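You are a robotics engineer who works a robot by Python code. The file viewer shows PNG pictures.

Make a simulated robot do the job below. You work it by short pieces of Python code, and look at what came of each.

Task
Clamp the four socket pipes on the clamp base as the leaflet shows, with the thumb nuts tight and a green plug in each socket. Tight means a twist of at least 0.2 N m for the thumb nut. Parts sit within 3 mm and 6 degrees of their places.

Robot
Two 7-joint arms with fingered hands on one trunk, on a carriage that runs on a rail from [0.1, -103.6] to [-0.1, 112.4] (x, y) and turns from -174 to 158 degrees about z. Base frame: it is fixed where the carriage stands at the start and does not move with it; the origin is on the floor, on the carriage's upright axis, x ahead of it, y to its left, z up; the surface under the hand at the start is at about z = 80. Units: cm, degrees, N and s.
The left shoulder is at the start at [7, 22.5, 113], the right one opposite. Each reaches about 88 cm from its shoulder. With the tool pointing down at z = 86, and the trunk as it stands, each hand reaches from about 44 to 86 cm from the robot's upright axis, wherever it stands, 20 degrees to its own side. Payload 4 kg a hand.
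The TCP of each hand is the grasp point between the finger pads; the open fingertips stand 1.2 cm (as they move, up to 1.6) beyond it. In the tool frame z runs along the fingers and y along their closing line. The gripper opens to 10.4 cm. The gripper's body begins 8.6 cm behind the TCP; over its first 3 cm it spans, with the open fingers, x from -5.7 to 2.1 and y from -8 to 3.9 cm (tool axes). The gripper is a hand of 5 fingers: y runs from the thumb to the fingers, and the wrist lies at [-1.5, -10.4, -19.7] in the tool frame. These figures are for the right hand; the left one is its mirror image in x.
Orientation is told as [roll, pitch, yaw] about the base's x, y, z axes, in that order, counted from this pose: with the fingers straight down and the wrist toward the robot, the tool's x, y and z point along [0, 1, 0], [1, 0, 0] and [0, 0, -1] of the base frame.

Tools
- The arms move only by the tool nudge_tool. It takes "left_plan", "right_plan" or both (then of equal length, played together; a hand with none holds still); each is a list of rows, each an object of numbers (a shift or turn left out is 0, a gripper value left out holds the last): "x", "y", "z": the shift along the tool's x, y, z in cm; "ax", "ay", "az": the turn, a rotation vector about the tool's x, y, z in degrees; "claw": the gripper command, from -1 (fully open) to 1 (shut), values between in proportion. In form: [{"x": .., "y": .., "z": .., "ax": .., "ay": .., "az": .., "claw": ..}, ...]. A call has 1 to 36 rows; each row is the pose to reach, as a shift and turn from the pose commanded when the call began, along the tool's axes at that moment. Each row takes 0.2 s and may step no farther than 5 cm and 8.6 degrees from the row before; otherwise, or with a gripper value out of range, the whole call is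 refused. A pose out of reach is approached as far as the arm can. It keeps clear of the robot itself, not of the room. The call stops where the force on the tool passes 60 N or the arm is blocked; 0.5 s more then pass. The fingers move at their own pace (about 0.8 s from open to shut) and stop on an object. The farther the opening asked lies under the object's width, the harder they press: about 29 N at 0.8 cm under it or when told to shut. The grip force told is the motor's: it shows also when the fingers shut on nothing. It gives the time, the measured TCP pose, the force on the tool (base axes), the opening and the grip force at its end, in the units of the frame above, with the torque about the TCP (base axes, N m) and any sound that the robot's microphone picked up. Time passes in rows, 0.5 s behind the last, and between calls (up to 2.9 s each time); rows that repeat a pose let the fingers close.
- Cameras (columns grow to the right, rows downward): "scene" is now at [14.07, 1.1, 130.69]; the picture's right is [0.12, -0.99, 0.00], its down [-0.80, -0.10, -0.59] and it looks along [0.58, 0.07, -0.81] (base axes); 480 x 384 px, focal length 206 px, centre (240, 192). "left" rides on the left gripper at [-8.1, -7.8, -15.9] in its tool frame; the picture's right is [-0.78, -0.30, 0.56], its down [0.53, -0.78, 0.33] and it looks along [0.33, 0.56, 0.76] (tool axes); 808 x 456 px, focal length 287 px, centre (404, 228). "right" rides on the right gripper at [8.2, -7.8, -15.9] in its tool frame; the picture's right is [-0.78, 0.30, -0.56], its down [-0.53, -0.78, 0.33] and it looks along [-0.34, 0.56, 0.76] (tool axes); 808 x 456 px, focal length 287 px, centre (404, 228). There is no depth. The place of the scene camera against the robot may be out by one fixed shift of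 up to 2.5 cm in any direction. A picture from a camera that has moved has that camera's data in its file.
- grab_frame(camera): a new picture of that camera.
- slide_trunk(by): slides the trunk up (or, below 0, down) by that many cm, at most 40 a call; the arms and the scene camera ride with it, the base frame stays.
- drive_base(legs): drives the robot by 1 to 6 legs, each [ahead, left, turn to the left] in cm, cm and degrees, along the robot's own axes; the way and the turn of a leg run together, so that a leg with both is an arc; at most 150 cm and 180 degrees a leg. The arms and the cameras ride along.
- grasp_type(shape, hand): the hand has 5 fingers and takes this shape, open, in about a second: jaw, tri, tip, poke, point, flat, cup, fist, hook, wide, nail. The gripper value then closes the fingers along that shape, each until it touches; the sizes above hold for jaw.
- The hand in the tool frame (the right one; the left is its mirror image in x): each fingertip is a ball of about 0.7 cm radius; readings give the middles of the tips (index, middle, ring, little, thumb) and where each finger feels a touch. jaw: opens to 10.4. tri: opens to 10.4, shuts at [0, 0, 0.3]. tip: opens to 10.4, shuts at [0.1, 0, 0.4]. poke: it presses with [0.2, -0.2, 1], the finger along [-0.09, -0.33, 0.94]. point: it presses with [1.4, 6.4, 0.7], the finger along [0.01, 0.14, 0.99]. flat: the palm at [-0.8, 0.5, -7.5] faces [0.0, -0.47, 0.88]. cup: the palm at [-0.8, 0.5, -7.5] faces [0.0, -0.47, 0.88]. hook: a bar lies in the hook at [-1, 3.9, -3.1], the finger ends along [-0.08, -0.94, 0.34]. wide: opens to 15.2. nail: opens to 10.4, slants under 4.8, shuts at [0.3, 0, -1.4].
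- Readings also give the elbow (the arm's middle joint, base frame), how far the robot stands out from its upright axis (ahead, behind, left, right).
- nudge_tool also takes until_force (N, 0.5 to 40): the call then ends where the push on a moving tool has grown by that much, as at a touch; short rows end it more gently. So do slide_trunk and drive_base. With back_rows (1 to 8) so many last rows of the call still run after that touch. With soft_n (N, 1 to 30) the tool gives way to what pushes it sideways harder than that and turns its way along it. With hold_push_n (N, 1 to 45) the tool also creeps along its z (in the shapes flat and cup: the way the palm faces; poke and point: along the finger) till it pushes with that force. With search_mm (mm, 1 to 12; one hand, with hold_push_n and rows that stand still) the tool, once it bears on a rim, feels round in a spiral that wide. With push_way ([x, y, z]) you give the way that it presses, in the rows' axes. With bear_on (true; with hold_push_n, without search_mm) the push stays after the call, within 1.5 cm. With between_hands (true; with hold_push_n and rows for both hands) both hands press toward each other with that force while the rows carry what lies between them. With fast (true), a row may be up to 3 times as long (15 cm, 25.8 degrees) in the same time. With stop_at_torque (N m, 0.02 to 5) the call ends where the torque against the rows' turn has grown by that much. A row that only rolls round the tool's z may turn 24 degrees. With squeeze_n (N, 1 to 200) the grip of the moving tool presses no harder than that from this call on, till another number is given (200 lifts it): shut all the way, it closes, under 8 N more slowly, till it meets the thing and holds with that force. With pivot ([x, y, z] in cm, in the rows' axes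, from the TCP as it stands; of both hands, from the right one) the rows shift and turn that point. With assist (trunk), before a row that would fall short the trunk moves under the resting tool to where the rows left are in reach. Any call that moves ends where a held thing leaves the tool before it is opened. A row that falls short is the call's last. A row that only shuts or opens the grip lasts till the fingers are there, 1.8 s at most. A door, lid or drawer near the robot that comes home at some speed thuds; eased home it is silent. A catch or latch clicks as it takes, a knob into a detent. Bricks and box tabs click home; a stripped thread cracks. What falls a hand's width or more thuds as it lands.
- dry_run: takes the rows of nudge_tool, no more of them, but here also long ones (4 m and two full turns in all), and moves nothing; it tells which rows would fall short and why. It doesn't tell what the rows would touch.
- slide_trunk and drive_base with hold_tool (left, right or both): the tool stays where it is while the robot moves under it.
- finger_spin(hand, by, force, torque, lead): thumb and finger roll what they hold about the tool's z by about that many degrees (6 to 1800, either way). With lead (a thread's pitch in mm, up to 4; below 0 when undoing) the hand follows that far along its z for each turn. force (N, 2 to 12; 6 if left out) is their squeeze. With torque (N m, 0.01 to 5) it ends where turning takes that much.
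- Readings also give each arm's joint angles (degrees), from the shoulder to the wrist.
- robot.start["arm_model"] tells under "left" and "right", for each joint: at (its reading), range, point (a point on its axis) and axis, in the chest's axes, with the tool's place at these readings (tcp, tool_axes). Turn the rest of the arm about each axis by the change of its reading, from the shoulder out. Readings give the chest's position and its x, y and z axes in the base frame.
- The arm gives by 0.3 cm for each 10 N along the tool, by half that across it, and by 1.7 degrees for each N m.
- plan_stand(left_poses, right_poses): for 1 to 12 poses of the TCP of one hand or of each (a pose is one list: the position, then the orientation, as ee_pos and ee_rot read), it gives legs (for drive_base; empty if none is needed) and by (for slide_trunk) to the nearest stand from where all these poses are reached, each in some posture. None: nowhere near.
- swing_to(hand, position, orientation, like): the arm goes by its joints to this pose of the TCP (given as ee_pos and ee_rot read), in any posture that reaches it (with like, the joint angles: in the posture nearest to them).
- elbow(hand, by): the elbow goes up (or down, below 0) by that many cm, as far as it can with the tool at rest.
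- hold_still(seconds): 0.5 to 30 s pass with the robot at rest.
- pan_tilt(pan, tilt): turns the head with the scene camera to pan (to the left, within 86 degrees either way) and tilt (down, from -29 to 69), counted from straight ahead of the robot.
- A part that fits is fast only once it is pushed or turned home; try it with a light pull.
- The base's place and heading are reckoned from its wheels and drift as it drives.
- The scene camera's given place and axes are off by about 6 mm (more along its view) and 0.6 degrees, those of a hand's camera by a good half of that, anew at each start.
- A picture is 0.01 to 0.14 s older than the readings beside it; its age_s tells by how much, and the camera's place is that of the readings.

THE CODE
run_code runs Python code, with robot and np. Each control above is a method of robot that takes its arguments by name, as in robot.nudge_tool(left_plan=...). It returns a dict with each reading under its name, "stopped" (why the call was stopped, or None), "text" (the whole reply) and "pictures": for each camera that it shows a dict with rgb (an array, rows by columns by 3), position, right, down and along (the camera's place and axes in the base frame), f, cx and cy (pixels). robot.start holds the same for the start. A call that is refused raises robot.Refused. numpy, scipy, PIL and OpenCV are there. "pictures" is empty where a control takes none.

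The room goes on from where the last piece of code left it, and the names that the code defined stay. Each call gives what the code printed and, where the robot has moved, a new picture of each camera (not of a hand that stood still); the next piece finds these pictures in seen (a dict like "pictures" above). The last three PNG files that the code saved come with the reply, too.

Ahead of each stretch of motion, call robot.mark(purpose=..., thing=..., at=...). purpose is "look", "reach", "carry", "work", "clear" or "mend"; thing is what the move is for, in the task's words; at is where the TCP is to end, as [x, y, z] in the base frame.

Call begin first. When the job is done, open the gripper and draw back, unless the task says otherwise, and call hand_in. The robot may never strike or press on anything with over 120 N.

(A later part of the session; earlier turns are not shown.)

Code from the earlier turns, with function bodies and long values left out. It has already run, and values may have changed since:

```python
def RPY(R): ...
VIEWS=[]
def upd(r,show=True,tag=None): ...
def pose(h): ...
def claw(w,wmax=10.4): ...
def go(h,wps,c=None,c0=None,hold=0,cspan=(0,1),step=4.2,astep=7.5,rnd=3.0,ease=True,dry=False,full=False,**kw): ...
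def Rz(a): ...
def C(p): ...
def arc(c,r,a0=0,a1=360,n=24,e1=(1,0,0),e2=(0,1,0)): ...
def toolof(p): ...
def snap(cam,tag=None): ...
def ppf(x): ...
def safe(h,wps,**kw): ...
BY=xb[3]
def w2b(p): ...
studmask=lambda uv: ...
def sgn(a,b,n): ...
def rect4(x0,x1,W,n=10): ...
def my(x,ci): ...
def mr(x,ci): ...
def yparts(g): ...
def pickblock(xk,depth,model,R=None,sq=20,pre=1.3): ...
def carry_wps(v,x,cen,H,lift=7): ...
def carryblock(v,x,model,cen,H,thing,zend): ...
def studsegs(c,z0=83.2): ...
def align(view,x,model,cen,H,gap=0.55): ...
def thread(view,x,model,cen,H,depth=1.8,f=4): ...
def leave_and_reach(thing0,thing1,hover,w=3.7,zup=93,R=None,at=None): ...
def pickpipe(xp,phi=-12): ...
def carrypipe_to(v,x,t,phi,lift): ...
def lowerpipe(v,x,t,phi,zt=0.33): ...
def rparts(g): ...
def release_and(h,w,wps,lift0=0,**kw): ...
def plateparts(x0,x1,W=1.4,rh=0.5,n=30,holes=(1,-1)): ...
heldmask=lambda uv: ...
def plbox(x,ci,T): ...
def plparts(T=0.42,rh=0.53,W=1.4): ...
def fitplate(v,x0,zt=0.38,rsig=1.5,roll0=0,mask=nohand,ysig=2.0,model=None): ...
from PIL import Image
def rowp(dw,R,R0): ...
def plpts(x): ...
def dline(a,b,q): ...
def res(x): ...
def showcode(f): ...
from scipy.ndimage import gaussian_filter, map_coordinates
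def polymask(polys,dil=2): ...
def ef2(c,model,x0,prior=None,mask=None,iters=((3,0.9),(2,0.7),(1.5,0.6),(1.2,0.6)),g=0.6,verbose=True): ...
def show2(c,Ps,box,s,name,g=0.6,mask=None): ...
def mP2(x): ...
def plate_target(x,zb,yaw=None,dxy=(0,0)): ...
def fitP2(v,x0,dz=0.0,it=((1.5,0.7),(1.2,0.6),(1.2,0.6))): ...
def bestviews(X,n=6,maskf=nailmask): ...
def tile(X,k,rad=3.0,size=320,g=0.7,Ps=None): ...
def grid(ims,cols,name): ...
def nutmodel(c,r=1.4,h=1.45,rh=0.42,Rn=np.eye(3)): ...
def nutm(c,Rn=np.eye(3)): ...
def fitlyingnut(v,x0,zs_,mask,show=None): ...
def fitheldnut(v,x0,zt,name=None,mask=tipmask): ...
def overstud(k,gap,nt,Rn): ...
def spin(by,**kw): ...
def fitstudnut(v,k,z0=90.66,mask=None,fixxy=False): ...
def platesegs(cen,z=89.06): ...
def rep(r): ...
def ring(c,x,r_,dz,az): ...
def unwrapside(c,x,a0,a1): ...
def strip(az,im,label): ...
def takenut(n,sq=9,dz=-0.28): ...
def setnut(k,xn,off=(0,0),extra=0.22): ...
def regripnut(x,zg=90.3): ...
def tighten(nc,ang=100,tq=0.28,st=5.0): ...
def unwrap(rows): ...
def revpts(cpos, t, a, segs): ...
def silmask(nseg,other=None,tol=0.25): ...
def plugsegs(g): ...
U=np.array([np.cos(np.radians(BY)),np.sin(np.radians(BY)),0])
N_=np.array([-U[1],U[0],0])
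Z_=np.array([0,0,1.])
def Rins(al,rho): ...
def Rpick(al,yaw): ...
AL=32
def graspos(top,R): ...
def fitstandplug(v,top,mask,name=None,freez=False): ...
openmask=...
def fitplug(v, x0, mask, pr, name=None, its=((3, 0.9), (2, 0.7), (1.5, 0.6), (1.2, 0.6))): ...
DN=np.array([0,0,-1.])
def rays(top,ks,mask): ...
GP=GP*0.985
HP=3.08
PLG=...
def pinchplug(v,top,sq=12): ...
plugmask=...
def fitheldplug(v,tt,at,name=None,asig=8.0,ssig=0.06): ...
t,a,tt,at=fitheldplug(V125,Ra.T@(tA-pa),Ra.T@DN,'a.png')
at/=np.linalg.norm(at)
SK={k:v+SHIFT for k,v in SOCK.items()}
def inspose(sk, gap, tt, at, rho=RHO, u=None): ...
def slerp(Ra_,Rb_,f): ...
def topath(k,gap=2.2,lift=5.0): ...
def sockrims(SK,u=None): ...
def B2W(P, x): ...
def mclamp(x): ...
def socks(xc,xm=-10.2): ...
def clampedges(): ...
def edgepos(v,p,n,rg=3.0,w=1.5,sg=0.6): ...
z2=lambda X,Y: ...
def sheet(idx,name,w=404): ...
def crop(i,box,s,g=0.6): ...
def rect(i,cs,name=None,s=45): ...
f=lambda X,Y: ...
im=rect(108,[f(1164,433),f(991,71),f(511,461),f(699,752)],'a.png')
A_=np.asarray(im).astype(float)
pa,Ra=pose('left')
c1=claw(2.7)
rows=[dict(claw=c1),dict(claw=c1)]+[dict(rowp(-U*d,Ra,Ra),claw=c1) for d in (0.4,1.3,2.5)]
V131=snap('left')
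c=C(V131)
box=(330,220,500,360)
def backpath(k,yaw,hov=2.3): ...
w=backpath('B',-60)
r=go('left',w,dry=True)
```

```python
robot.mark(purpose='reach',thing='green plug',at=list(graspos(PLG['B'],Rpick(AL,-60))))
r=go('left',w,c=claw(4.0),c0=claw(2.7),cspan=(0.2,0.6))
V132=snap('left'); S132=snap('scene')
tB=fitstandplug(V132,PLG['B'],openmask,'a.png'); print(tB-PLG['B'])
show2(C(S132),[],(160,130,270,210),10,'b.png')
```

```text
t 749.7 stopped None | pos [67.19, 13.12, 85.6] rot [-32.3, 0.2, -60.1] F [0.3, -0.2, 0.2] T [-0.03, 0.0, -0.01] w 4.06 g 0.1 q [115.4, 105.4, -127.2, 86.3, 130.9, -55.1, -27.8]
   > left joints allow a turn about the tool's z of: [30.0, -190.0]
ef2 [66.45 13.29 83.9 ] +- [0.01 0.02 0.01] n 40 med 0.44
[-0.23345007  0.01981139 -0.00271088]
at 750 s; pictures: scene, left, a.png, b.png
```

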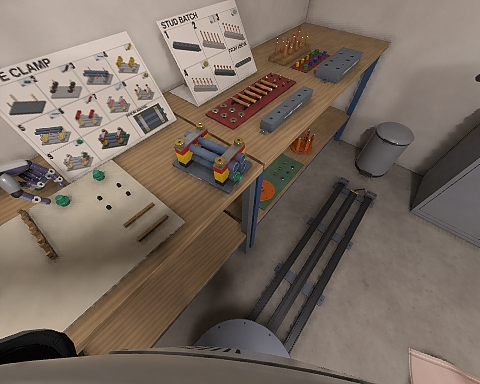

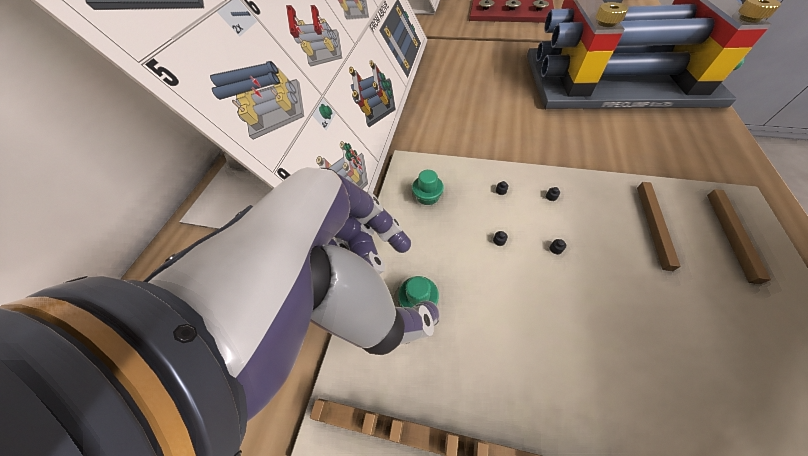

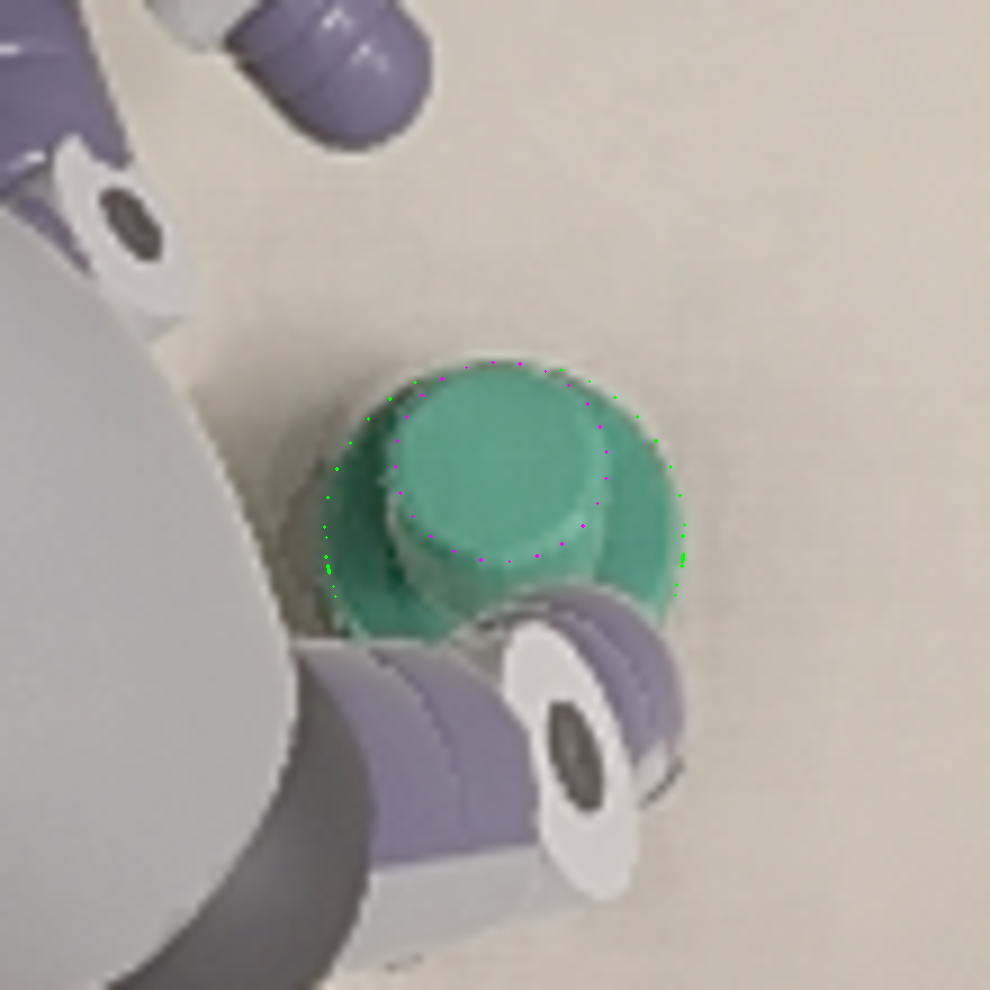

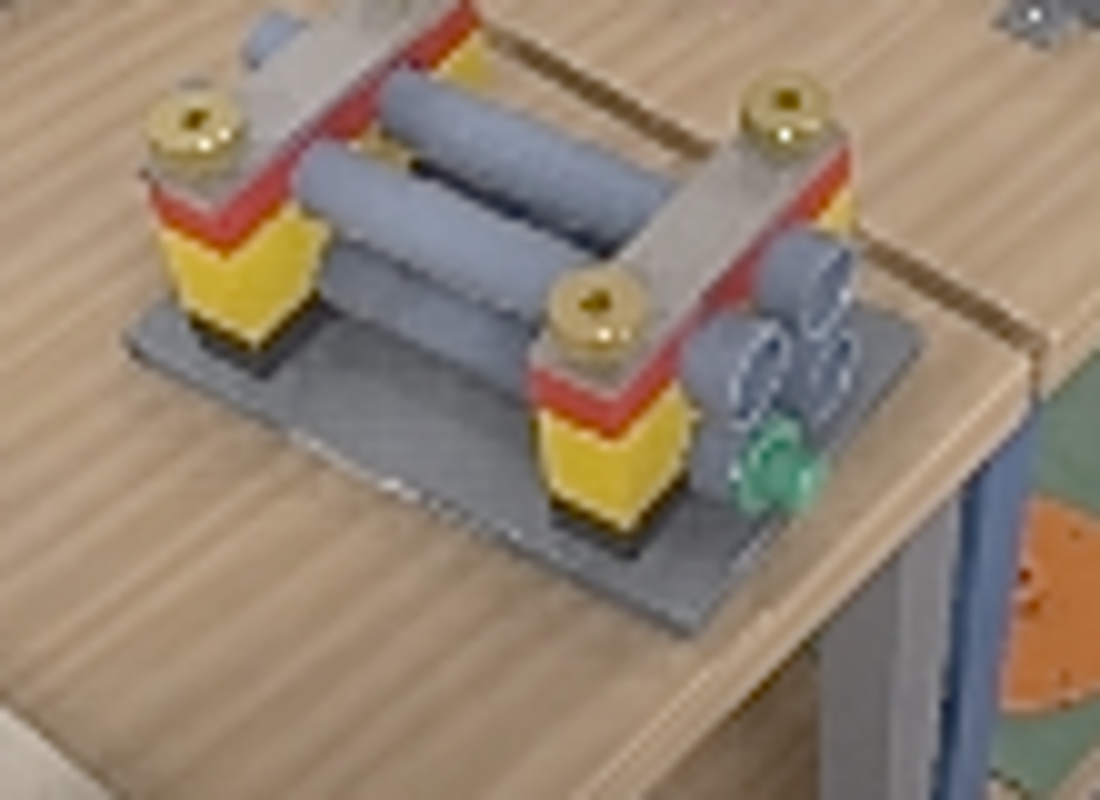

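```python
def boxedges(x0,x1,y0,y1,z0,z1,n=10,which=None):
    Ps=[];Ts=[]
    for (a,b) in which:
        a=np.array(a,float);b=np.array(b,float); s=np.linspace(0.12,0.88,n)[:,None]
        Ps.append(a+(b-a)*s); Ts.append(np.tile((b-a)/np.linalg.norm(b-a),(n,1)))
    return np.concatenate(Ps),np.concatenate(Ts)
zb=81.28; zs=zb+1.84; 
wh=[((-11,7,zb),(11,7,zb)),((-11,7,80.05),(11,7,80.05)),((11,7,80.05),(11,7,zb)),((-11,7,80.05),(-11,7,zb)),((11,7,zb),(11,-2,zb))]
for xx in (8.4,5.6,-5.6,-8.4):
    wh+= [((xx,6.2,83.2),(xx,6.2,86.7)),((xx,6.2,87.0),(xx,6.2,88.5)),((xx,6.2,81.4),(xx,6.2,82.9))]
SE=boxedges(0,0,0,0,0,0,8,wh)
def mside(x): return B2W(SE[0],x),SE[1]@Rz(BY+x[3]).T
def farends(x,ds=(0,0,0,0),r_=1.25):
    out=[]
    for (y_,z_),d in zip(((2,83.12),(-2,83.12),(2,86.9),(-2,86.9)),ds):
        P_,T_=arc(np.array([10.85+d,y_,z_]),r_,n=30,e1=np.array([0,1.,0]),e2=Z_); out.append((B2W(P_,x),T_@Rz(BY+x[3]).T))
    return out
def sidefit(v,name,x0=(0.27,0.05,0,0),box=(520,0,780,120)):
    c=C(v); x=ef2(c,mside,x0,lambda x:[x[3]/0.5,x[1]/1.0,x[2]/1.0],iters=((5,1.0),(3,0.9),(2,0.7),(1.5,0.6),(1.2,0.6)))
    show2(c,[mside(x)[0],np.concatenate([f[0] for f in farends(x)])],box,6,name); return x
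xs132=sidefit(V132,'a.png')
show2(C(V132),[np.concatenate([f[0] for f in farends(xs132)]),mside(xs132)[0]],(525,0,625,100),11,'b.png')
show2(C(V132),[],(525,0,625,100),11,'c.png')
```

```text
ef2 [-0.04 -0.22 -0.   -0.59] +- [0.05 0.05 0.06 0.16] n 133 med 0.22
at 750 s; pictures: a.png, b.png, c.png
```

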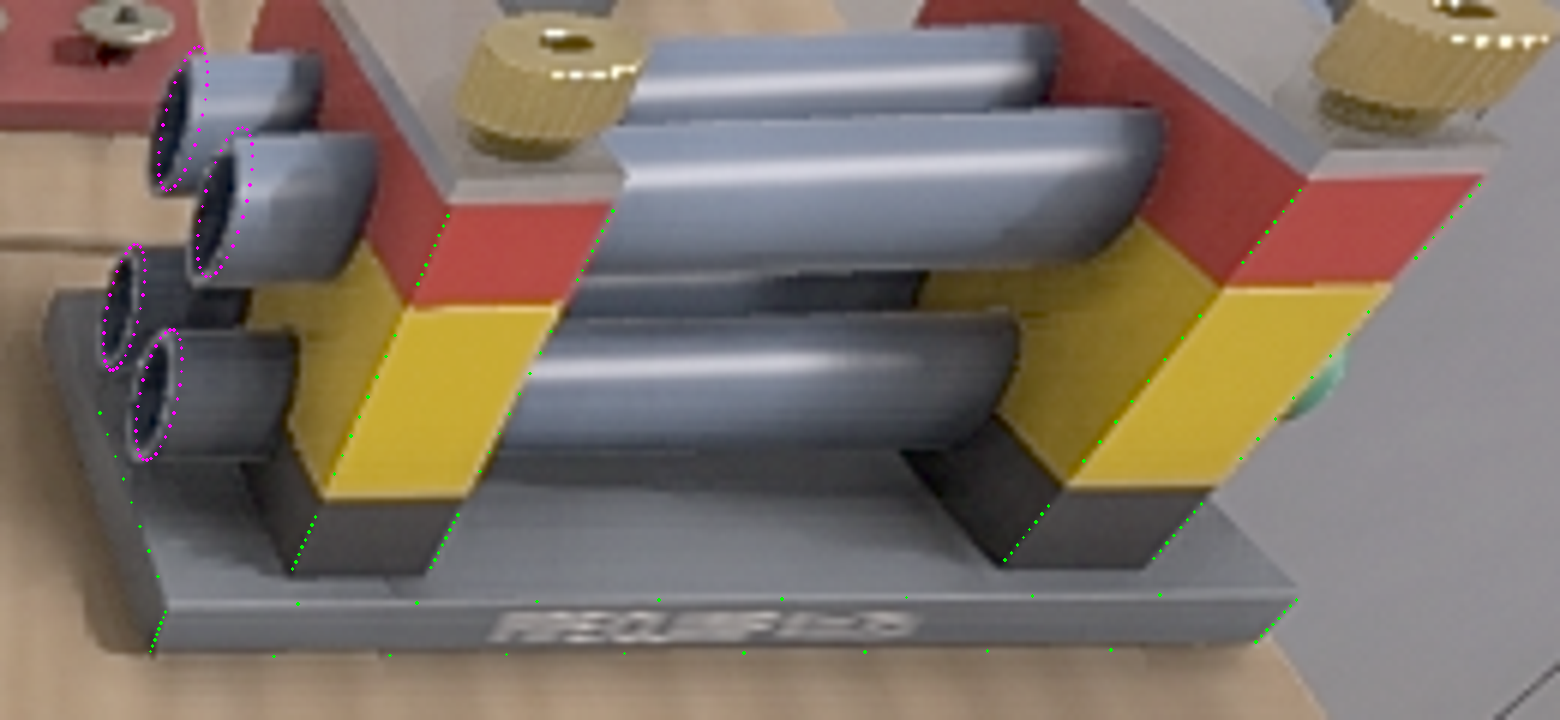

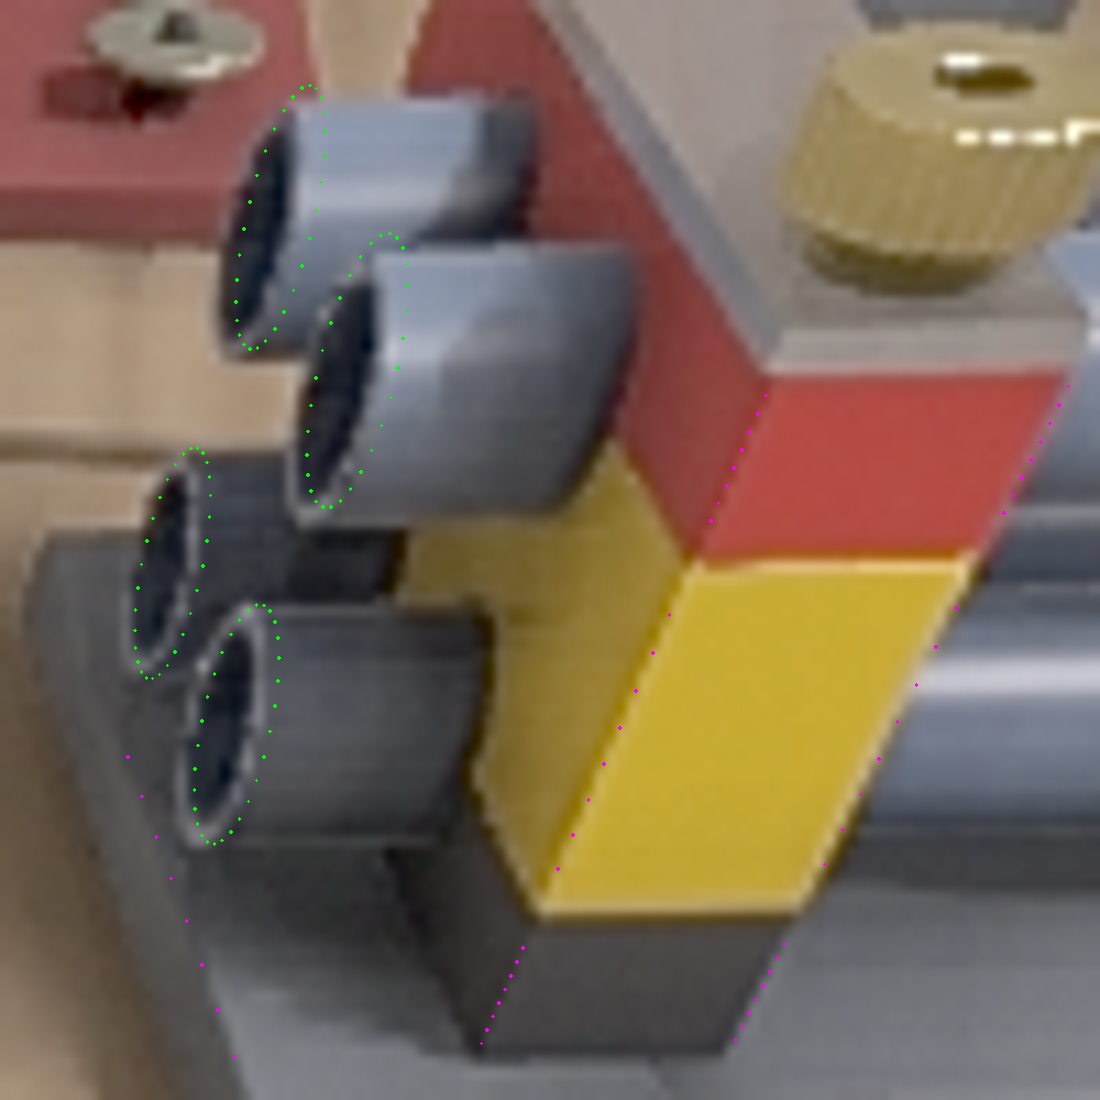

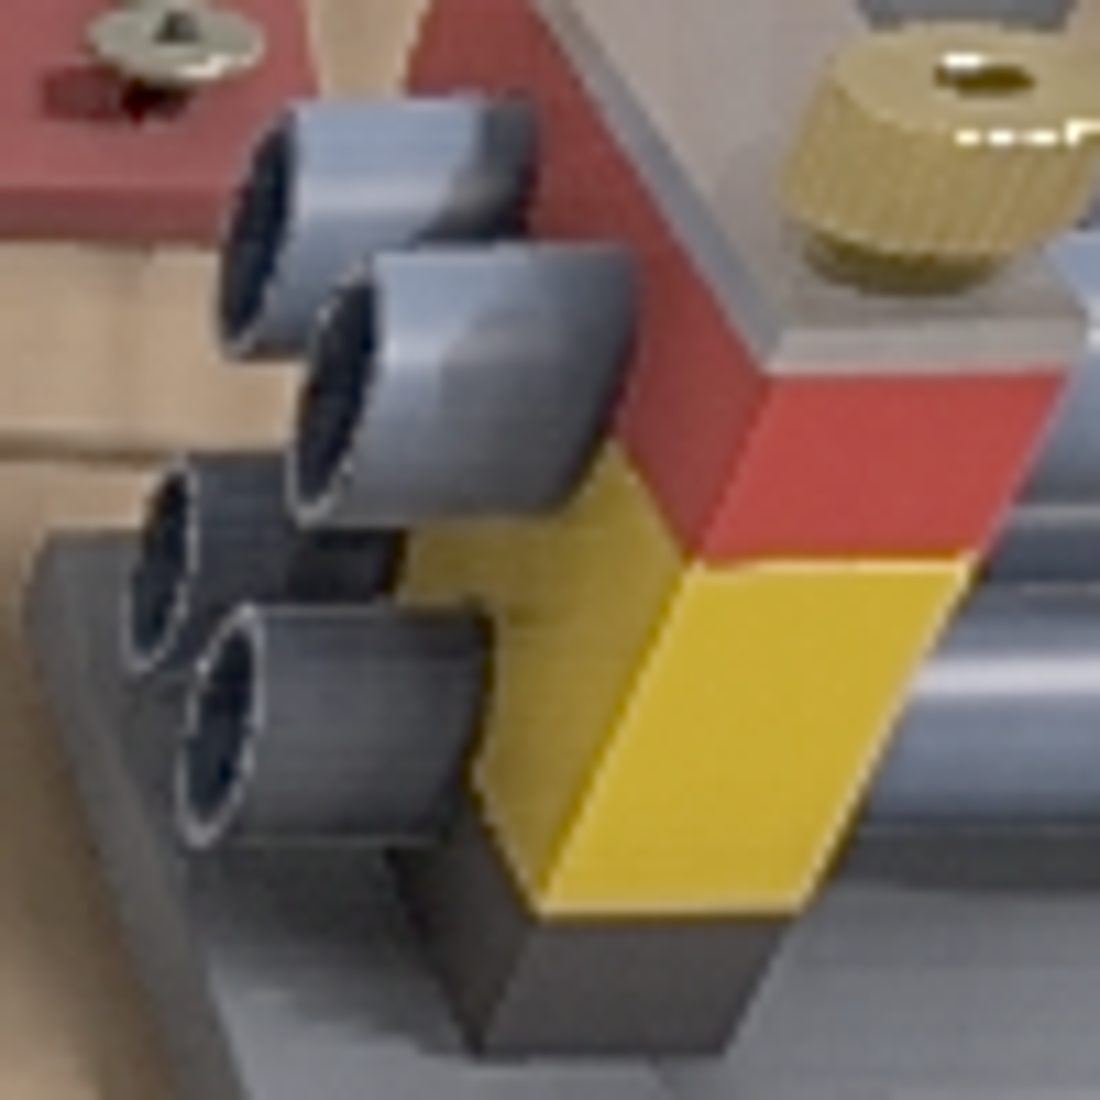

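```python
Rb=Rpick(AL,-60); g=graspos(tB,Rb)
r=go('left',[(g,Rb)],c=claw(3.3),c0=claw(4.0),step=1.0,hold=1)
V133=snap('left')
V134,tB2=pinchplug(V133,tB)
t,a,ttB,atB=fitheldplug(V134,tt,at,'a.png')
print(tB2,t,a)
```

```text
t 751.2 stopped None | pos [66.56, 13.22, 83.47] rot [-32.3, 0.2, -60.1] F [0.4, -0.2, -0.6] T [-0.05, -0.01, -0.02] w 3.19 g 0.0 q [115.4, 104.9, -131.0, 86.1, 133.1, -52.2, -30.8]
   > left joints allow a turn about the tool's z of: [30.0, -200.0]
ef2 [66.51 13.33 83.9   0.01  0.  ] +- [0.01 0.01 0.01 0.09 0.09] n 68 med 0.29
corr [ 0.2   0.04 -0.02]
None pos [66.91, 13.31, 83.39] rot [-32.3, 0.2, -60.1] F [-0.2, 0.0, 1.1] [0.32, 0.03, 1.01] T [-0.02, -0.01, 0.0] tips [-0.07, 1.26, 0.52] [-0.03, -1.75, 0.27] touch [[0.19, 0.84, 0.7], None, None, None, [0.0, -1.17, 0.33]] w 1.06 g 4.9 []
ef2 [66.6  13.08 83.56 -1.8  -0.61] +- [0.01 0.03 0.06 0.67 0.62] n 57 med 0.15
  top in tool [-0.34  0.02  0.12] axis [ 0.541 -0.025  0.84 ] alpha 32.8 beta -1.4
[66.50988994 13.32676879 83.89822932] [66.60456363 13.08028511 83.56094112] [-0.00407352  0.02686154 -0.99963086]
at 753 s; pictures: scene, left, a.png
```

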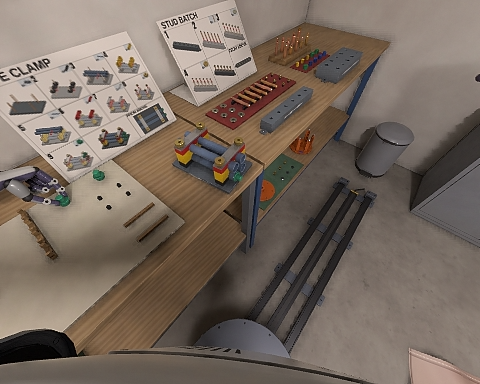

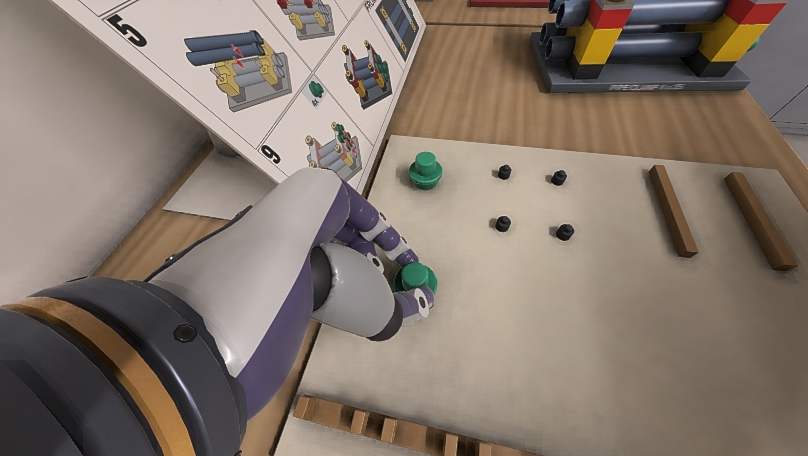

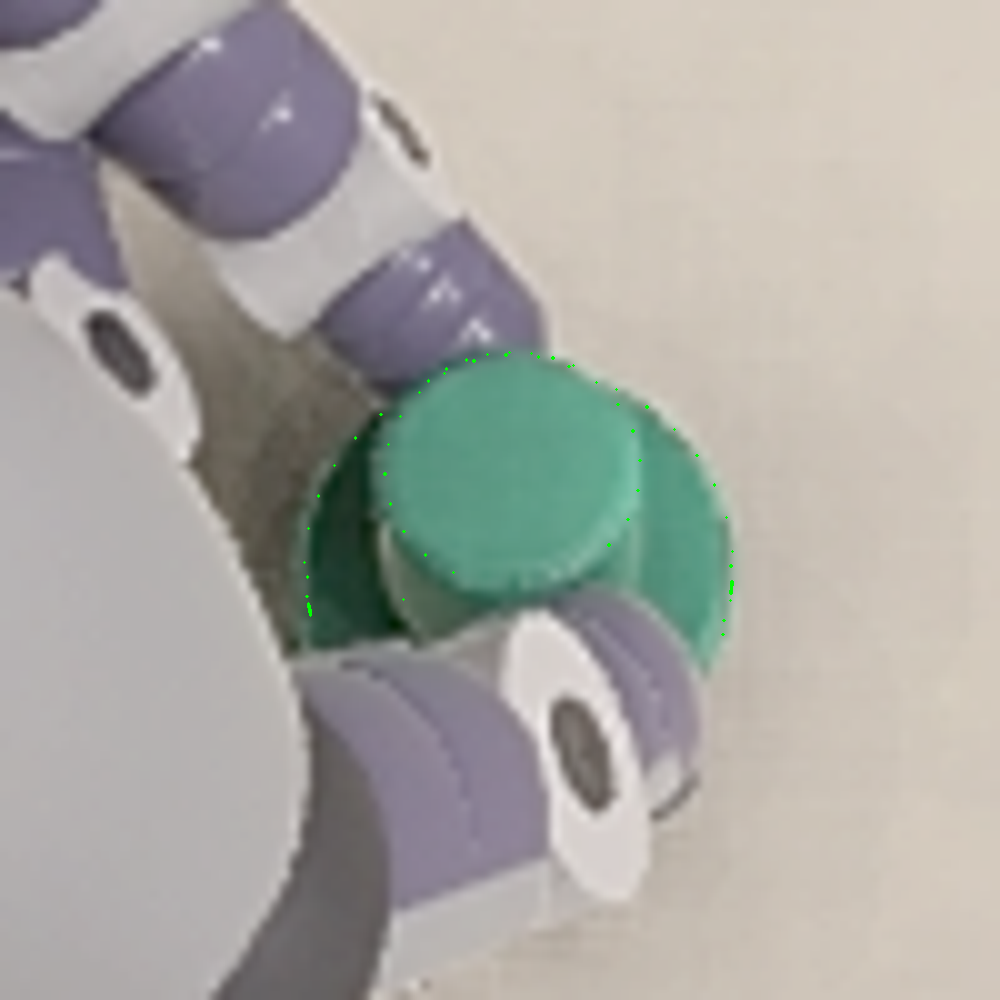

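```python
r=robot.grab_frame(camera='left'); print([ (k,r[k]) for k in r if k.startswith('left')])
V135=snap('left'); p_,R_=toolof(V135); print(p_)
for v in (V133,V134,V135):
    p_,R_=toolof(v)
    t,a=fitplug(v,(tB2,DN),plugmask,lambda t,a:[(t[2]-83.9)/0.02,a[0]/0.05,a[1]/0.05],'a.png')
    print(np.round(p_,2),np.round(t,2),np.round(a,3),'tool',np.round(R_.T@(t-p_),2),np.round(R_.T@a,3))
```

```text
[]
[66.90089232 13.27540598 83.47645183]
ef2 [66.51 13.31 83.9   0.14 -0.53] +- [0.02 0.02 0.02 0.86 0.6 ] n 42 med 0.19
[66.54 13.36 83.66] [66.51 13.31 83.9 ] [ 0.007  0.007 -1.   ] tool [-0.18  0.03 -0.18] [0.54  0.    0.842]
ef2 [66.58 13.19 83.81 -1.02 -1.22] +- [0.01 0.04 0.07 0.68 0.66] n 58 med 0.37
[66.9  13.28 83.48] [66.58 13.19 83.81] [-0.004  0.027 -1.   ] tool [-0.44 -0.09 -0.11] [ 0.541 -0.026  0.84 ]
ef2 [66.57 13.22 83.86 -0.81 -1.53] +- [0.01 0.03 0.05 0.69 0.66] n 58 med 0.33
[66.9  13.28 83.48] [66.57 13.22 83.86] [ 0.002  0.03  -1.   ] tool [-0.47 -0.11 -0.16] [ 0.547 -0.025  0.837]
at 753 s; pictures: a.png
```

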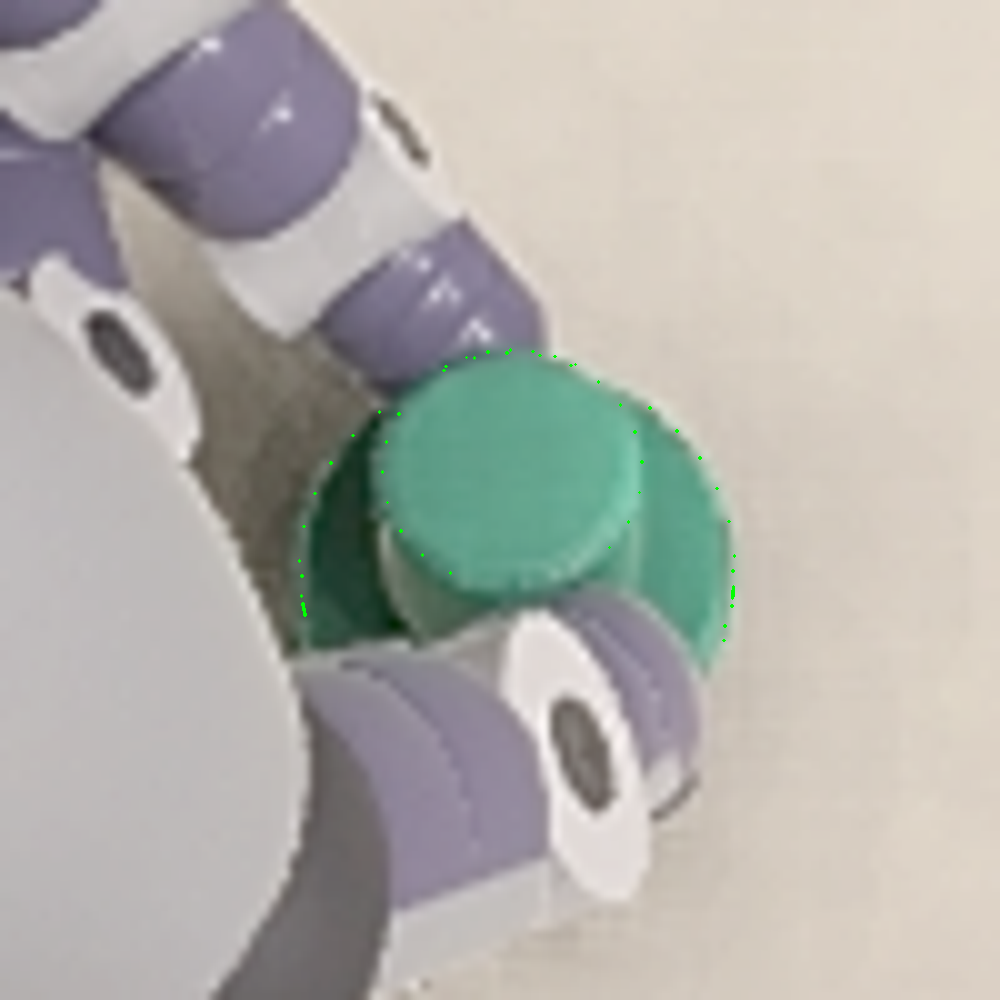

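```python
r=robot.hold_still(seconds=0.5); upd(r,False); rep(r)
V136=snap('left'); box=(360,225,470,335)
ims=[show2(C(v),[],box,6,None) for v in (VIEWS[155],V136)]
im=Image.new('RGB',(1320,660)); im.paste(ims[0],(0,0)); im.paste(ims[1],(660,0)); im.save('a.png')
```

```text
None pos [66.92, 13.31, 83.4] rot [-32.3, 0.2, -60.1] F [0.0, -0.8, 0.8] [0.63, -0.49, 1.98] T [-0.07, -0.06, 0.05] tips [-0.12, 1.06, 0.47] [-0.03, -1.7, 0.29] touch [[0.2, 0.91, 0.69], None, None, None, [0.0, -1.21, 0.47]] w 0.99 g 5.6 []
at 753 s; pictures: scene, a.png
```

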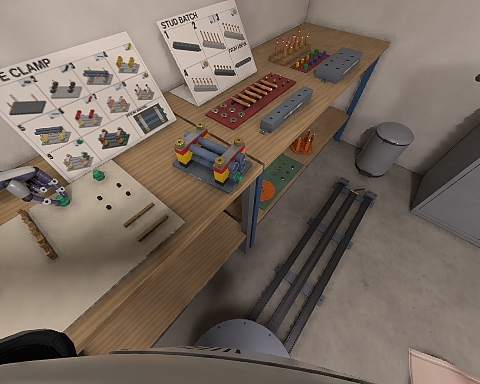

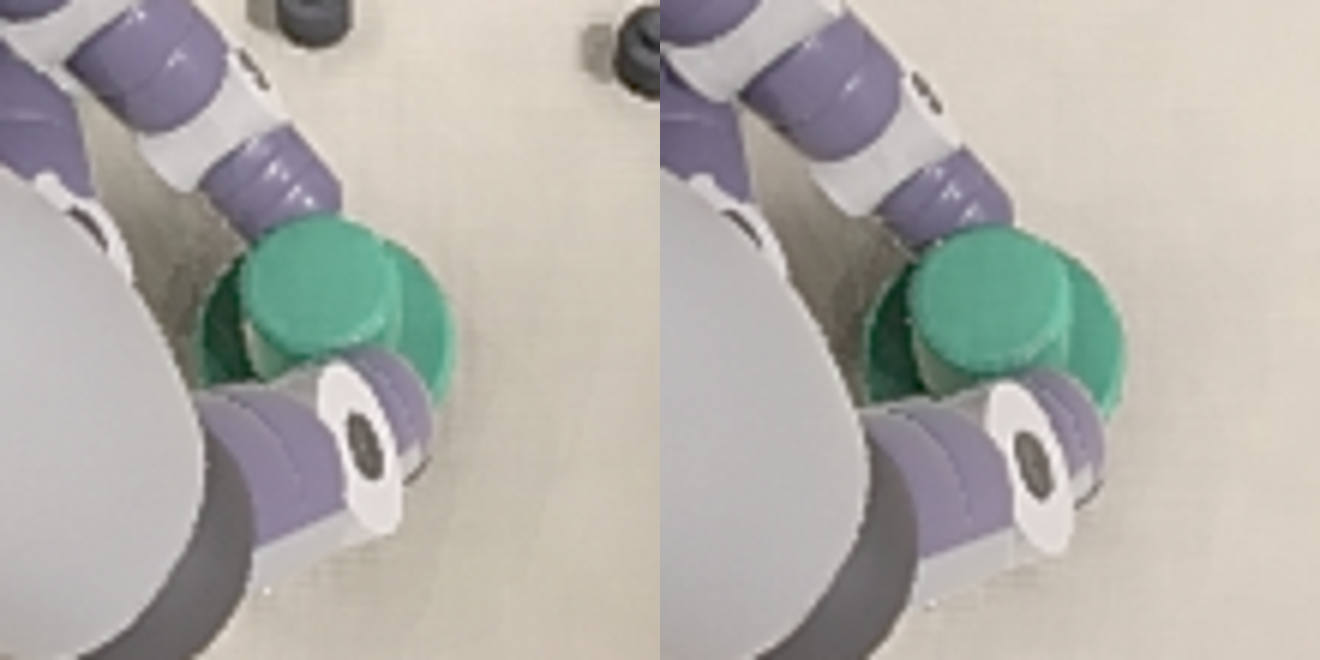

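```python
pa,Ra=pose('left')
pe,Re=inspose(SK['LR'],-1.35,tt,at)
robot.mark(purpose='carry',thing='green plug',at=list(pe))
rows=[dict(rowp([0,0,d],Ra,Ra),claw=1.0) for d in (0.15,0.4,1.0,2.0,3.0)]
r=robot.nudge_tool(left_plan=rows,squeeze_n=12); upd(r,False); rep(r)
V137=snap('left')
t,a,ttB,atB=fitheldplug(V137,np.array([-0.42,-0.08,-0.1]),np.array([0.54,-0.02,0.84]),'a.png')
```

```text
None pos [66.82, 13.37, 86.39] rot [-32.2, 0.2, -60.1] F [0.1, 0.7, -0.8] None T [-0.01, -0.02, -0.03] tips [-0.04, 1.12, 0.4] [-0.03, -1.7, 0.29] touch [[0.17, 0.88, 0.86], None, None, None, [-0.06, -1.16, 0.4]] w 1.15 g 5.3 []
ef2 [66.46 13.43 86.76 -0.18 -0.86] +- [0.02 0.03 0.04 0.81 0.68] n 53 med 0.22
  top in tool [-0.42 -0.13 -0.1 ] axis [ 0.55  -0.03   0.835] alpha 33.4 beta -1.7
at 755 s; pictures: scene, left, a.png
```

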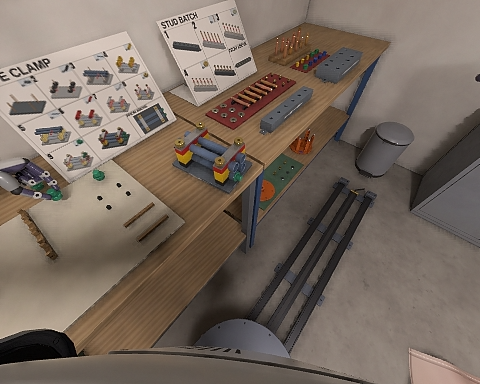

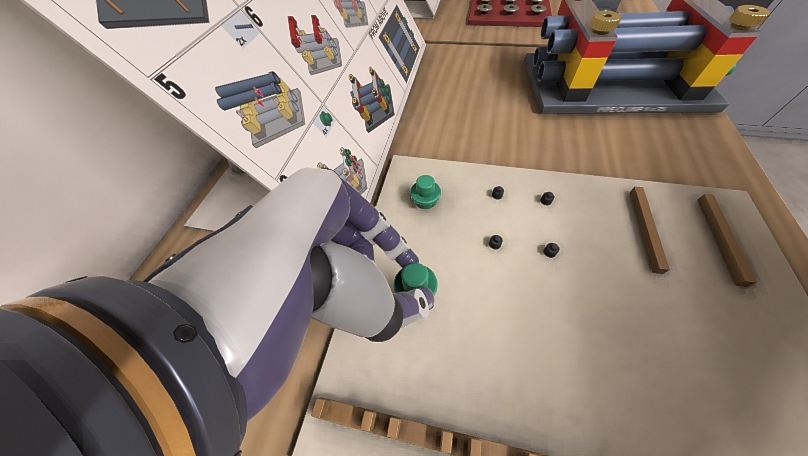

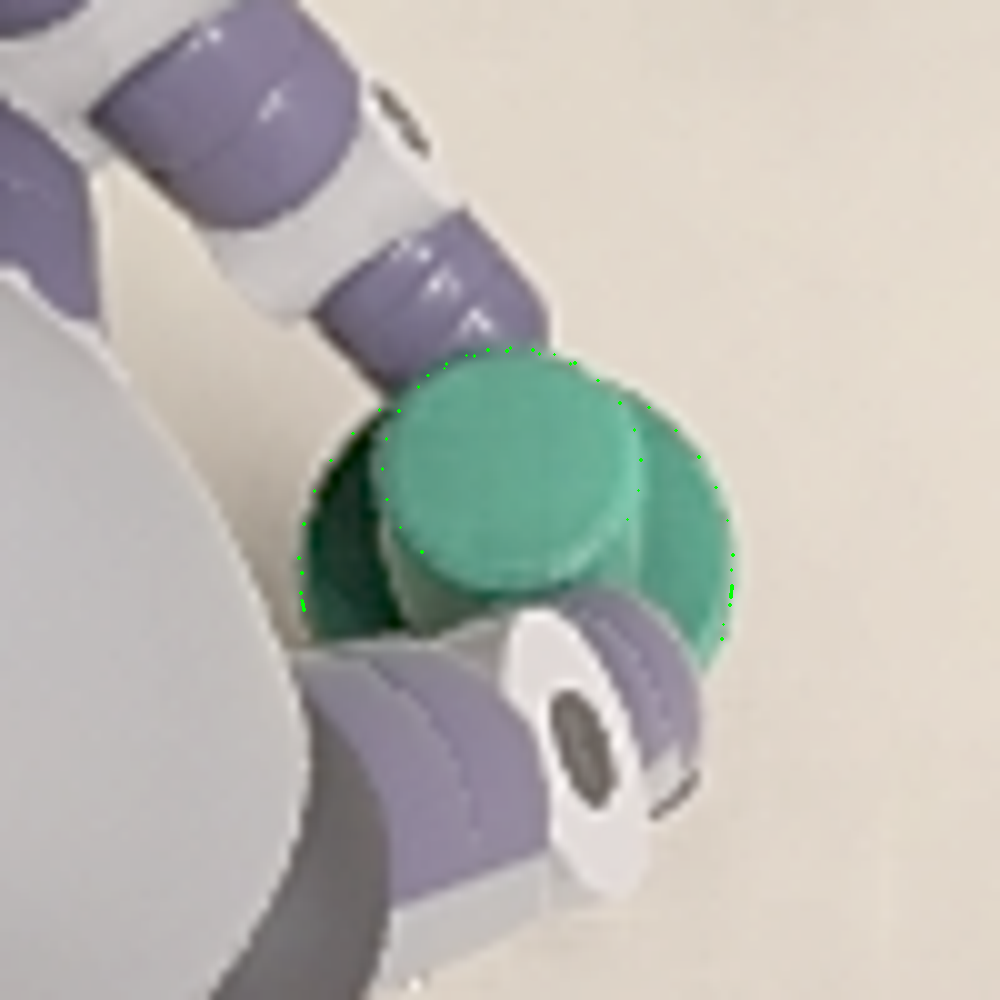

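```python
ttA,atA=tt.copy(),at.copy()
tt=np.array([-0.42,-0.12,-0.11]); at=np.array([0.546,-0.02,0.837]); at/=np.linalg.norm(at)
w=topath('LR',gap=1.6,lift=2.0)
for p,R in w: print(np.round(p,1),np.round(RPY(R),1))
safe('left',w)
r=go('left',w,hold=1); rep(r)
V138=snap('left'); c=C(V138); p_,R_=toolof(V138)
t,a,tt2,at2=fitheldplug(V138,tt,at,None)
tip=p_+R_@(tt+HP*at); e=SK['LR']-tip; print('gap',e@U,'lat',e@N_,e[2])
tip=p_+R_@(tt2+HP*at2); e=SK['LR']-tip; print('gap',e@U,'lat',e@N_,e[2])
box=(330,220,500,360)
show2(c,[],box,7,'a.png')
show2(c,[sockrims(SK),revpts(c['position'],SK['LL']-1.73*U,U,plugsegs(GP))[0],revpts(c['position'],p_+R_@tt,R_@at,plugsegs(GP))[0]],box,7,'b.png')
```

```text
[66.8 13.5 88.5] [-32.2   0.1 -59.9]
[56.   3.7 93. ] [ -5.1   1.9 -69.7]
[ 34. -12.  92.] [ 38.8  13.5 -81.1]
[ 29.6 -26.9  84.9] [ 55.6  19.7 -82.7]
[ 31.4 -28.1  83.4] [ 56.5  20.  -82.7]
t 758.7 stopped None | pos [31.37, -28.16, 83.01] rot [56.7, 19.7, -83.1] F [0.0, -0.8, -0.3] T [-0.01, -0.02, 0.02] w 1.33 g 4.8 q [87.1, -1.8, -112.0, 85.5, 45.4, -98.0, 39.3]
   > left_touch: [[-0.05, 0.78, 0.54], -, -, -, [-0.04, -1.2, 0.31]]
   > left joints allow a turn about the tool's z of: [100.0, -50.0]
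None pos [31.37, -28.16, 83.01] rot [56.7, 19.7, -83.1] F [0.0, -0.8, -0.3] None T [-0.01, -0.02, 0.02] tips [-0.04, 1.12, 0.4] [-0.03, -1.7, 0.29] touch [[-0.05, 0.78, 0.54], None, None, None, [-0.04, -1.2, 0.31]] w 1.33 g 4.8 []
ef2 [ 31.15 -28.05  83.02   0.35   1.07] +- [0.07 0.02 0.03 0.65 0.9 ] n 57 med 0.24
  top in tool [-0.37 -0.05  0.03] axis [ 0.54  -0.002  0.842] alpha 32.7 beta -0.1
gap 1.6394268154173965 lat 0.09505130710804431 0.03102128436607643
gap 1.5030301325752689 lat 0.19754521445745402 0.13093306166467755
at 759 s; pictures: scene, left, a.png, b.png
```

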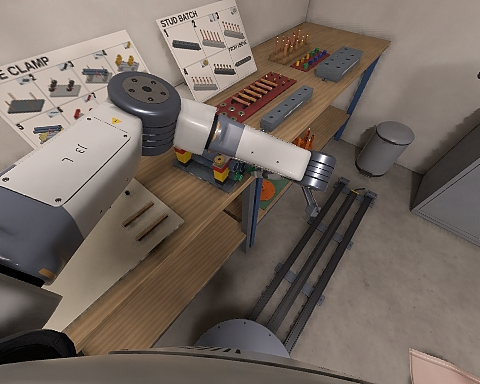

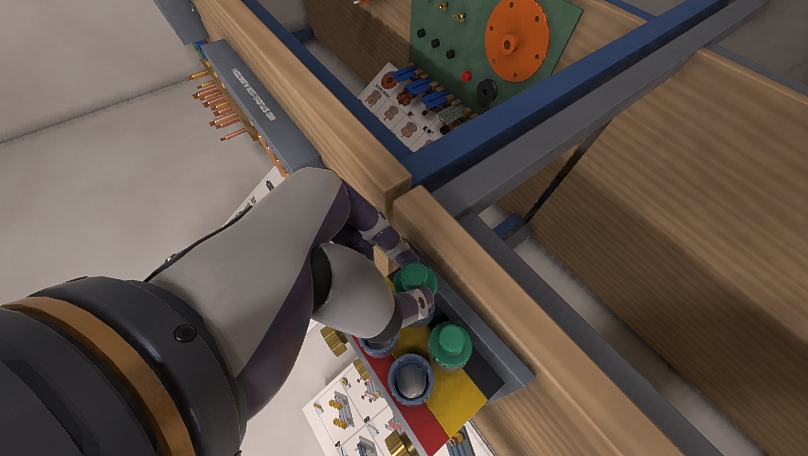

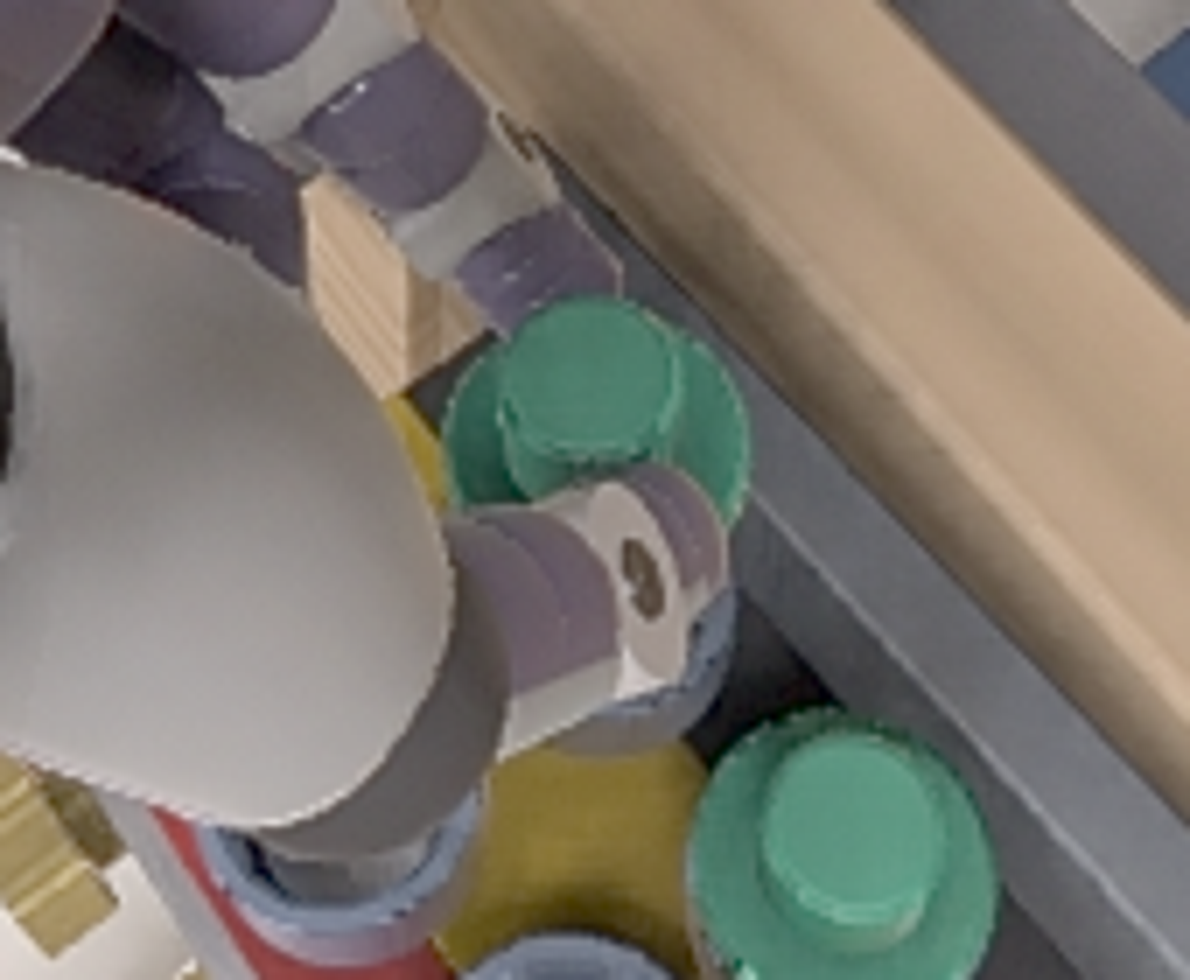

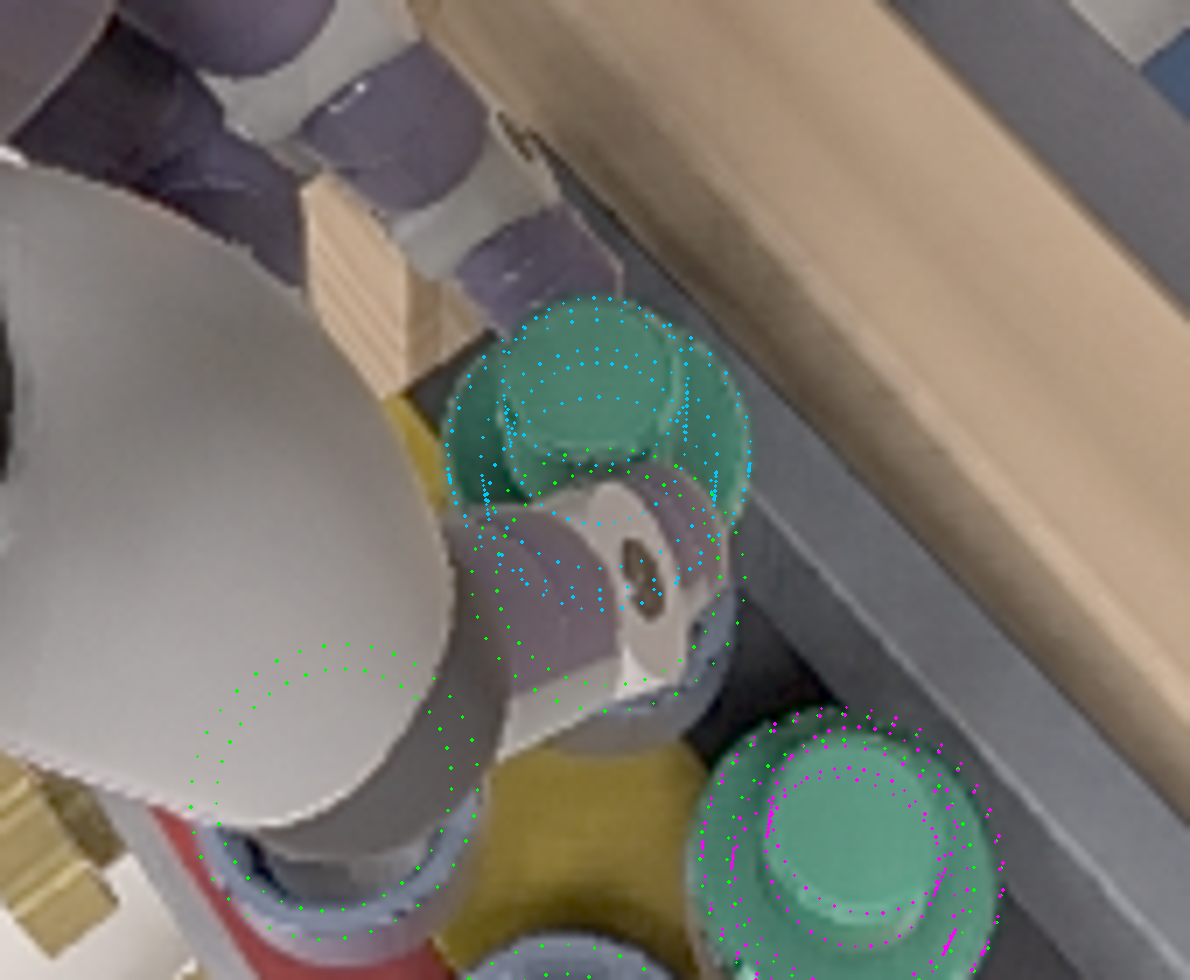

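```python
c=C(V138)
def mseat(x,k='LL'): return revpts(c['position'],SK[k]-1.73*U+x[0]*N_+x[1]*Z_,U,plugsegs(GP))
def mflange(x,k='LL'):
    o=SK[k]+x[0]*N_+x[1]*Z_
    a_=arc(o-0.33*U,1.53,n=40,e1=N_,e2=Z_); b_=arc(o-1.73*U,0.86,n=30,e1=N_,e2=Z_)
    return np.r_[a_[0],b_[0]],np.r_[a_[1],b_[1]]
x=ef2(c,mflange,[0,0.1])
def mrim(x,k='UL'):
    o=SK[k]+x[0]*N_+x[1]*Z_
    a_=arc(o,1.55,n=40,e1=N_,e2=Z_)
    return a_
x2=ef2(c,mrim,[0,0.0],iters=((2,0.7),(1.5,0.6),(1.2,0.6)))
show2(c,[mflange(x)[0],mrim(x2)[0],mrim(x,'LR')[0]],(360,290,490,420),8,'a.png')
```

```text
ef2 [0.01 0.17] +- [0.01 0.01] n 57 med 0.4
ef2 [-0.04 -0.06] +- [0.01 0.01] n 34 med 0.31
at 759 s; pictures: a.png
```

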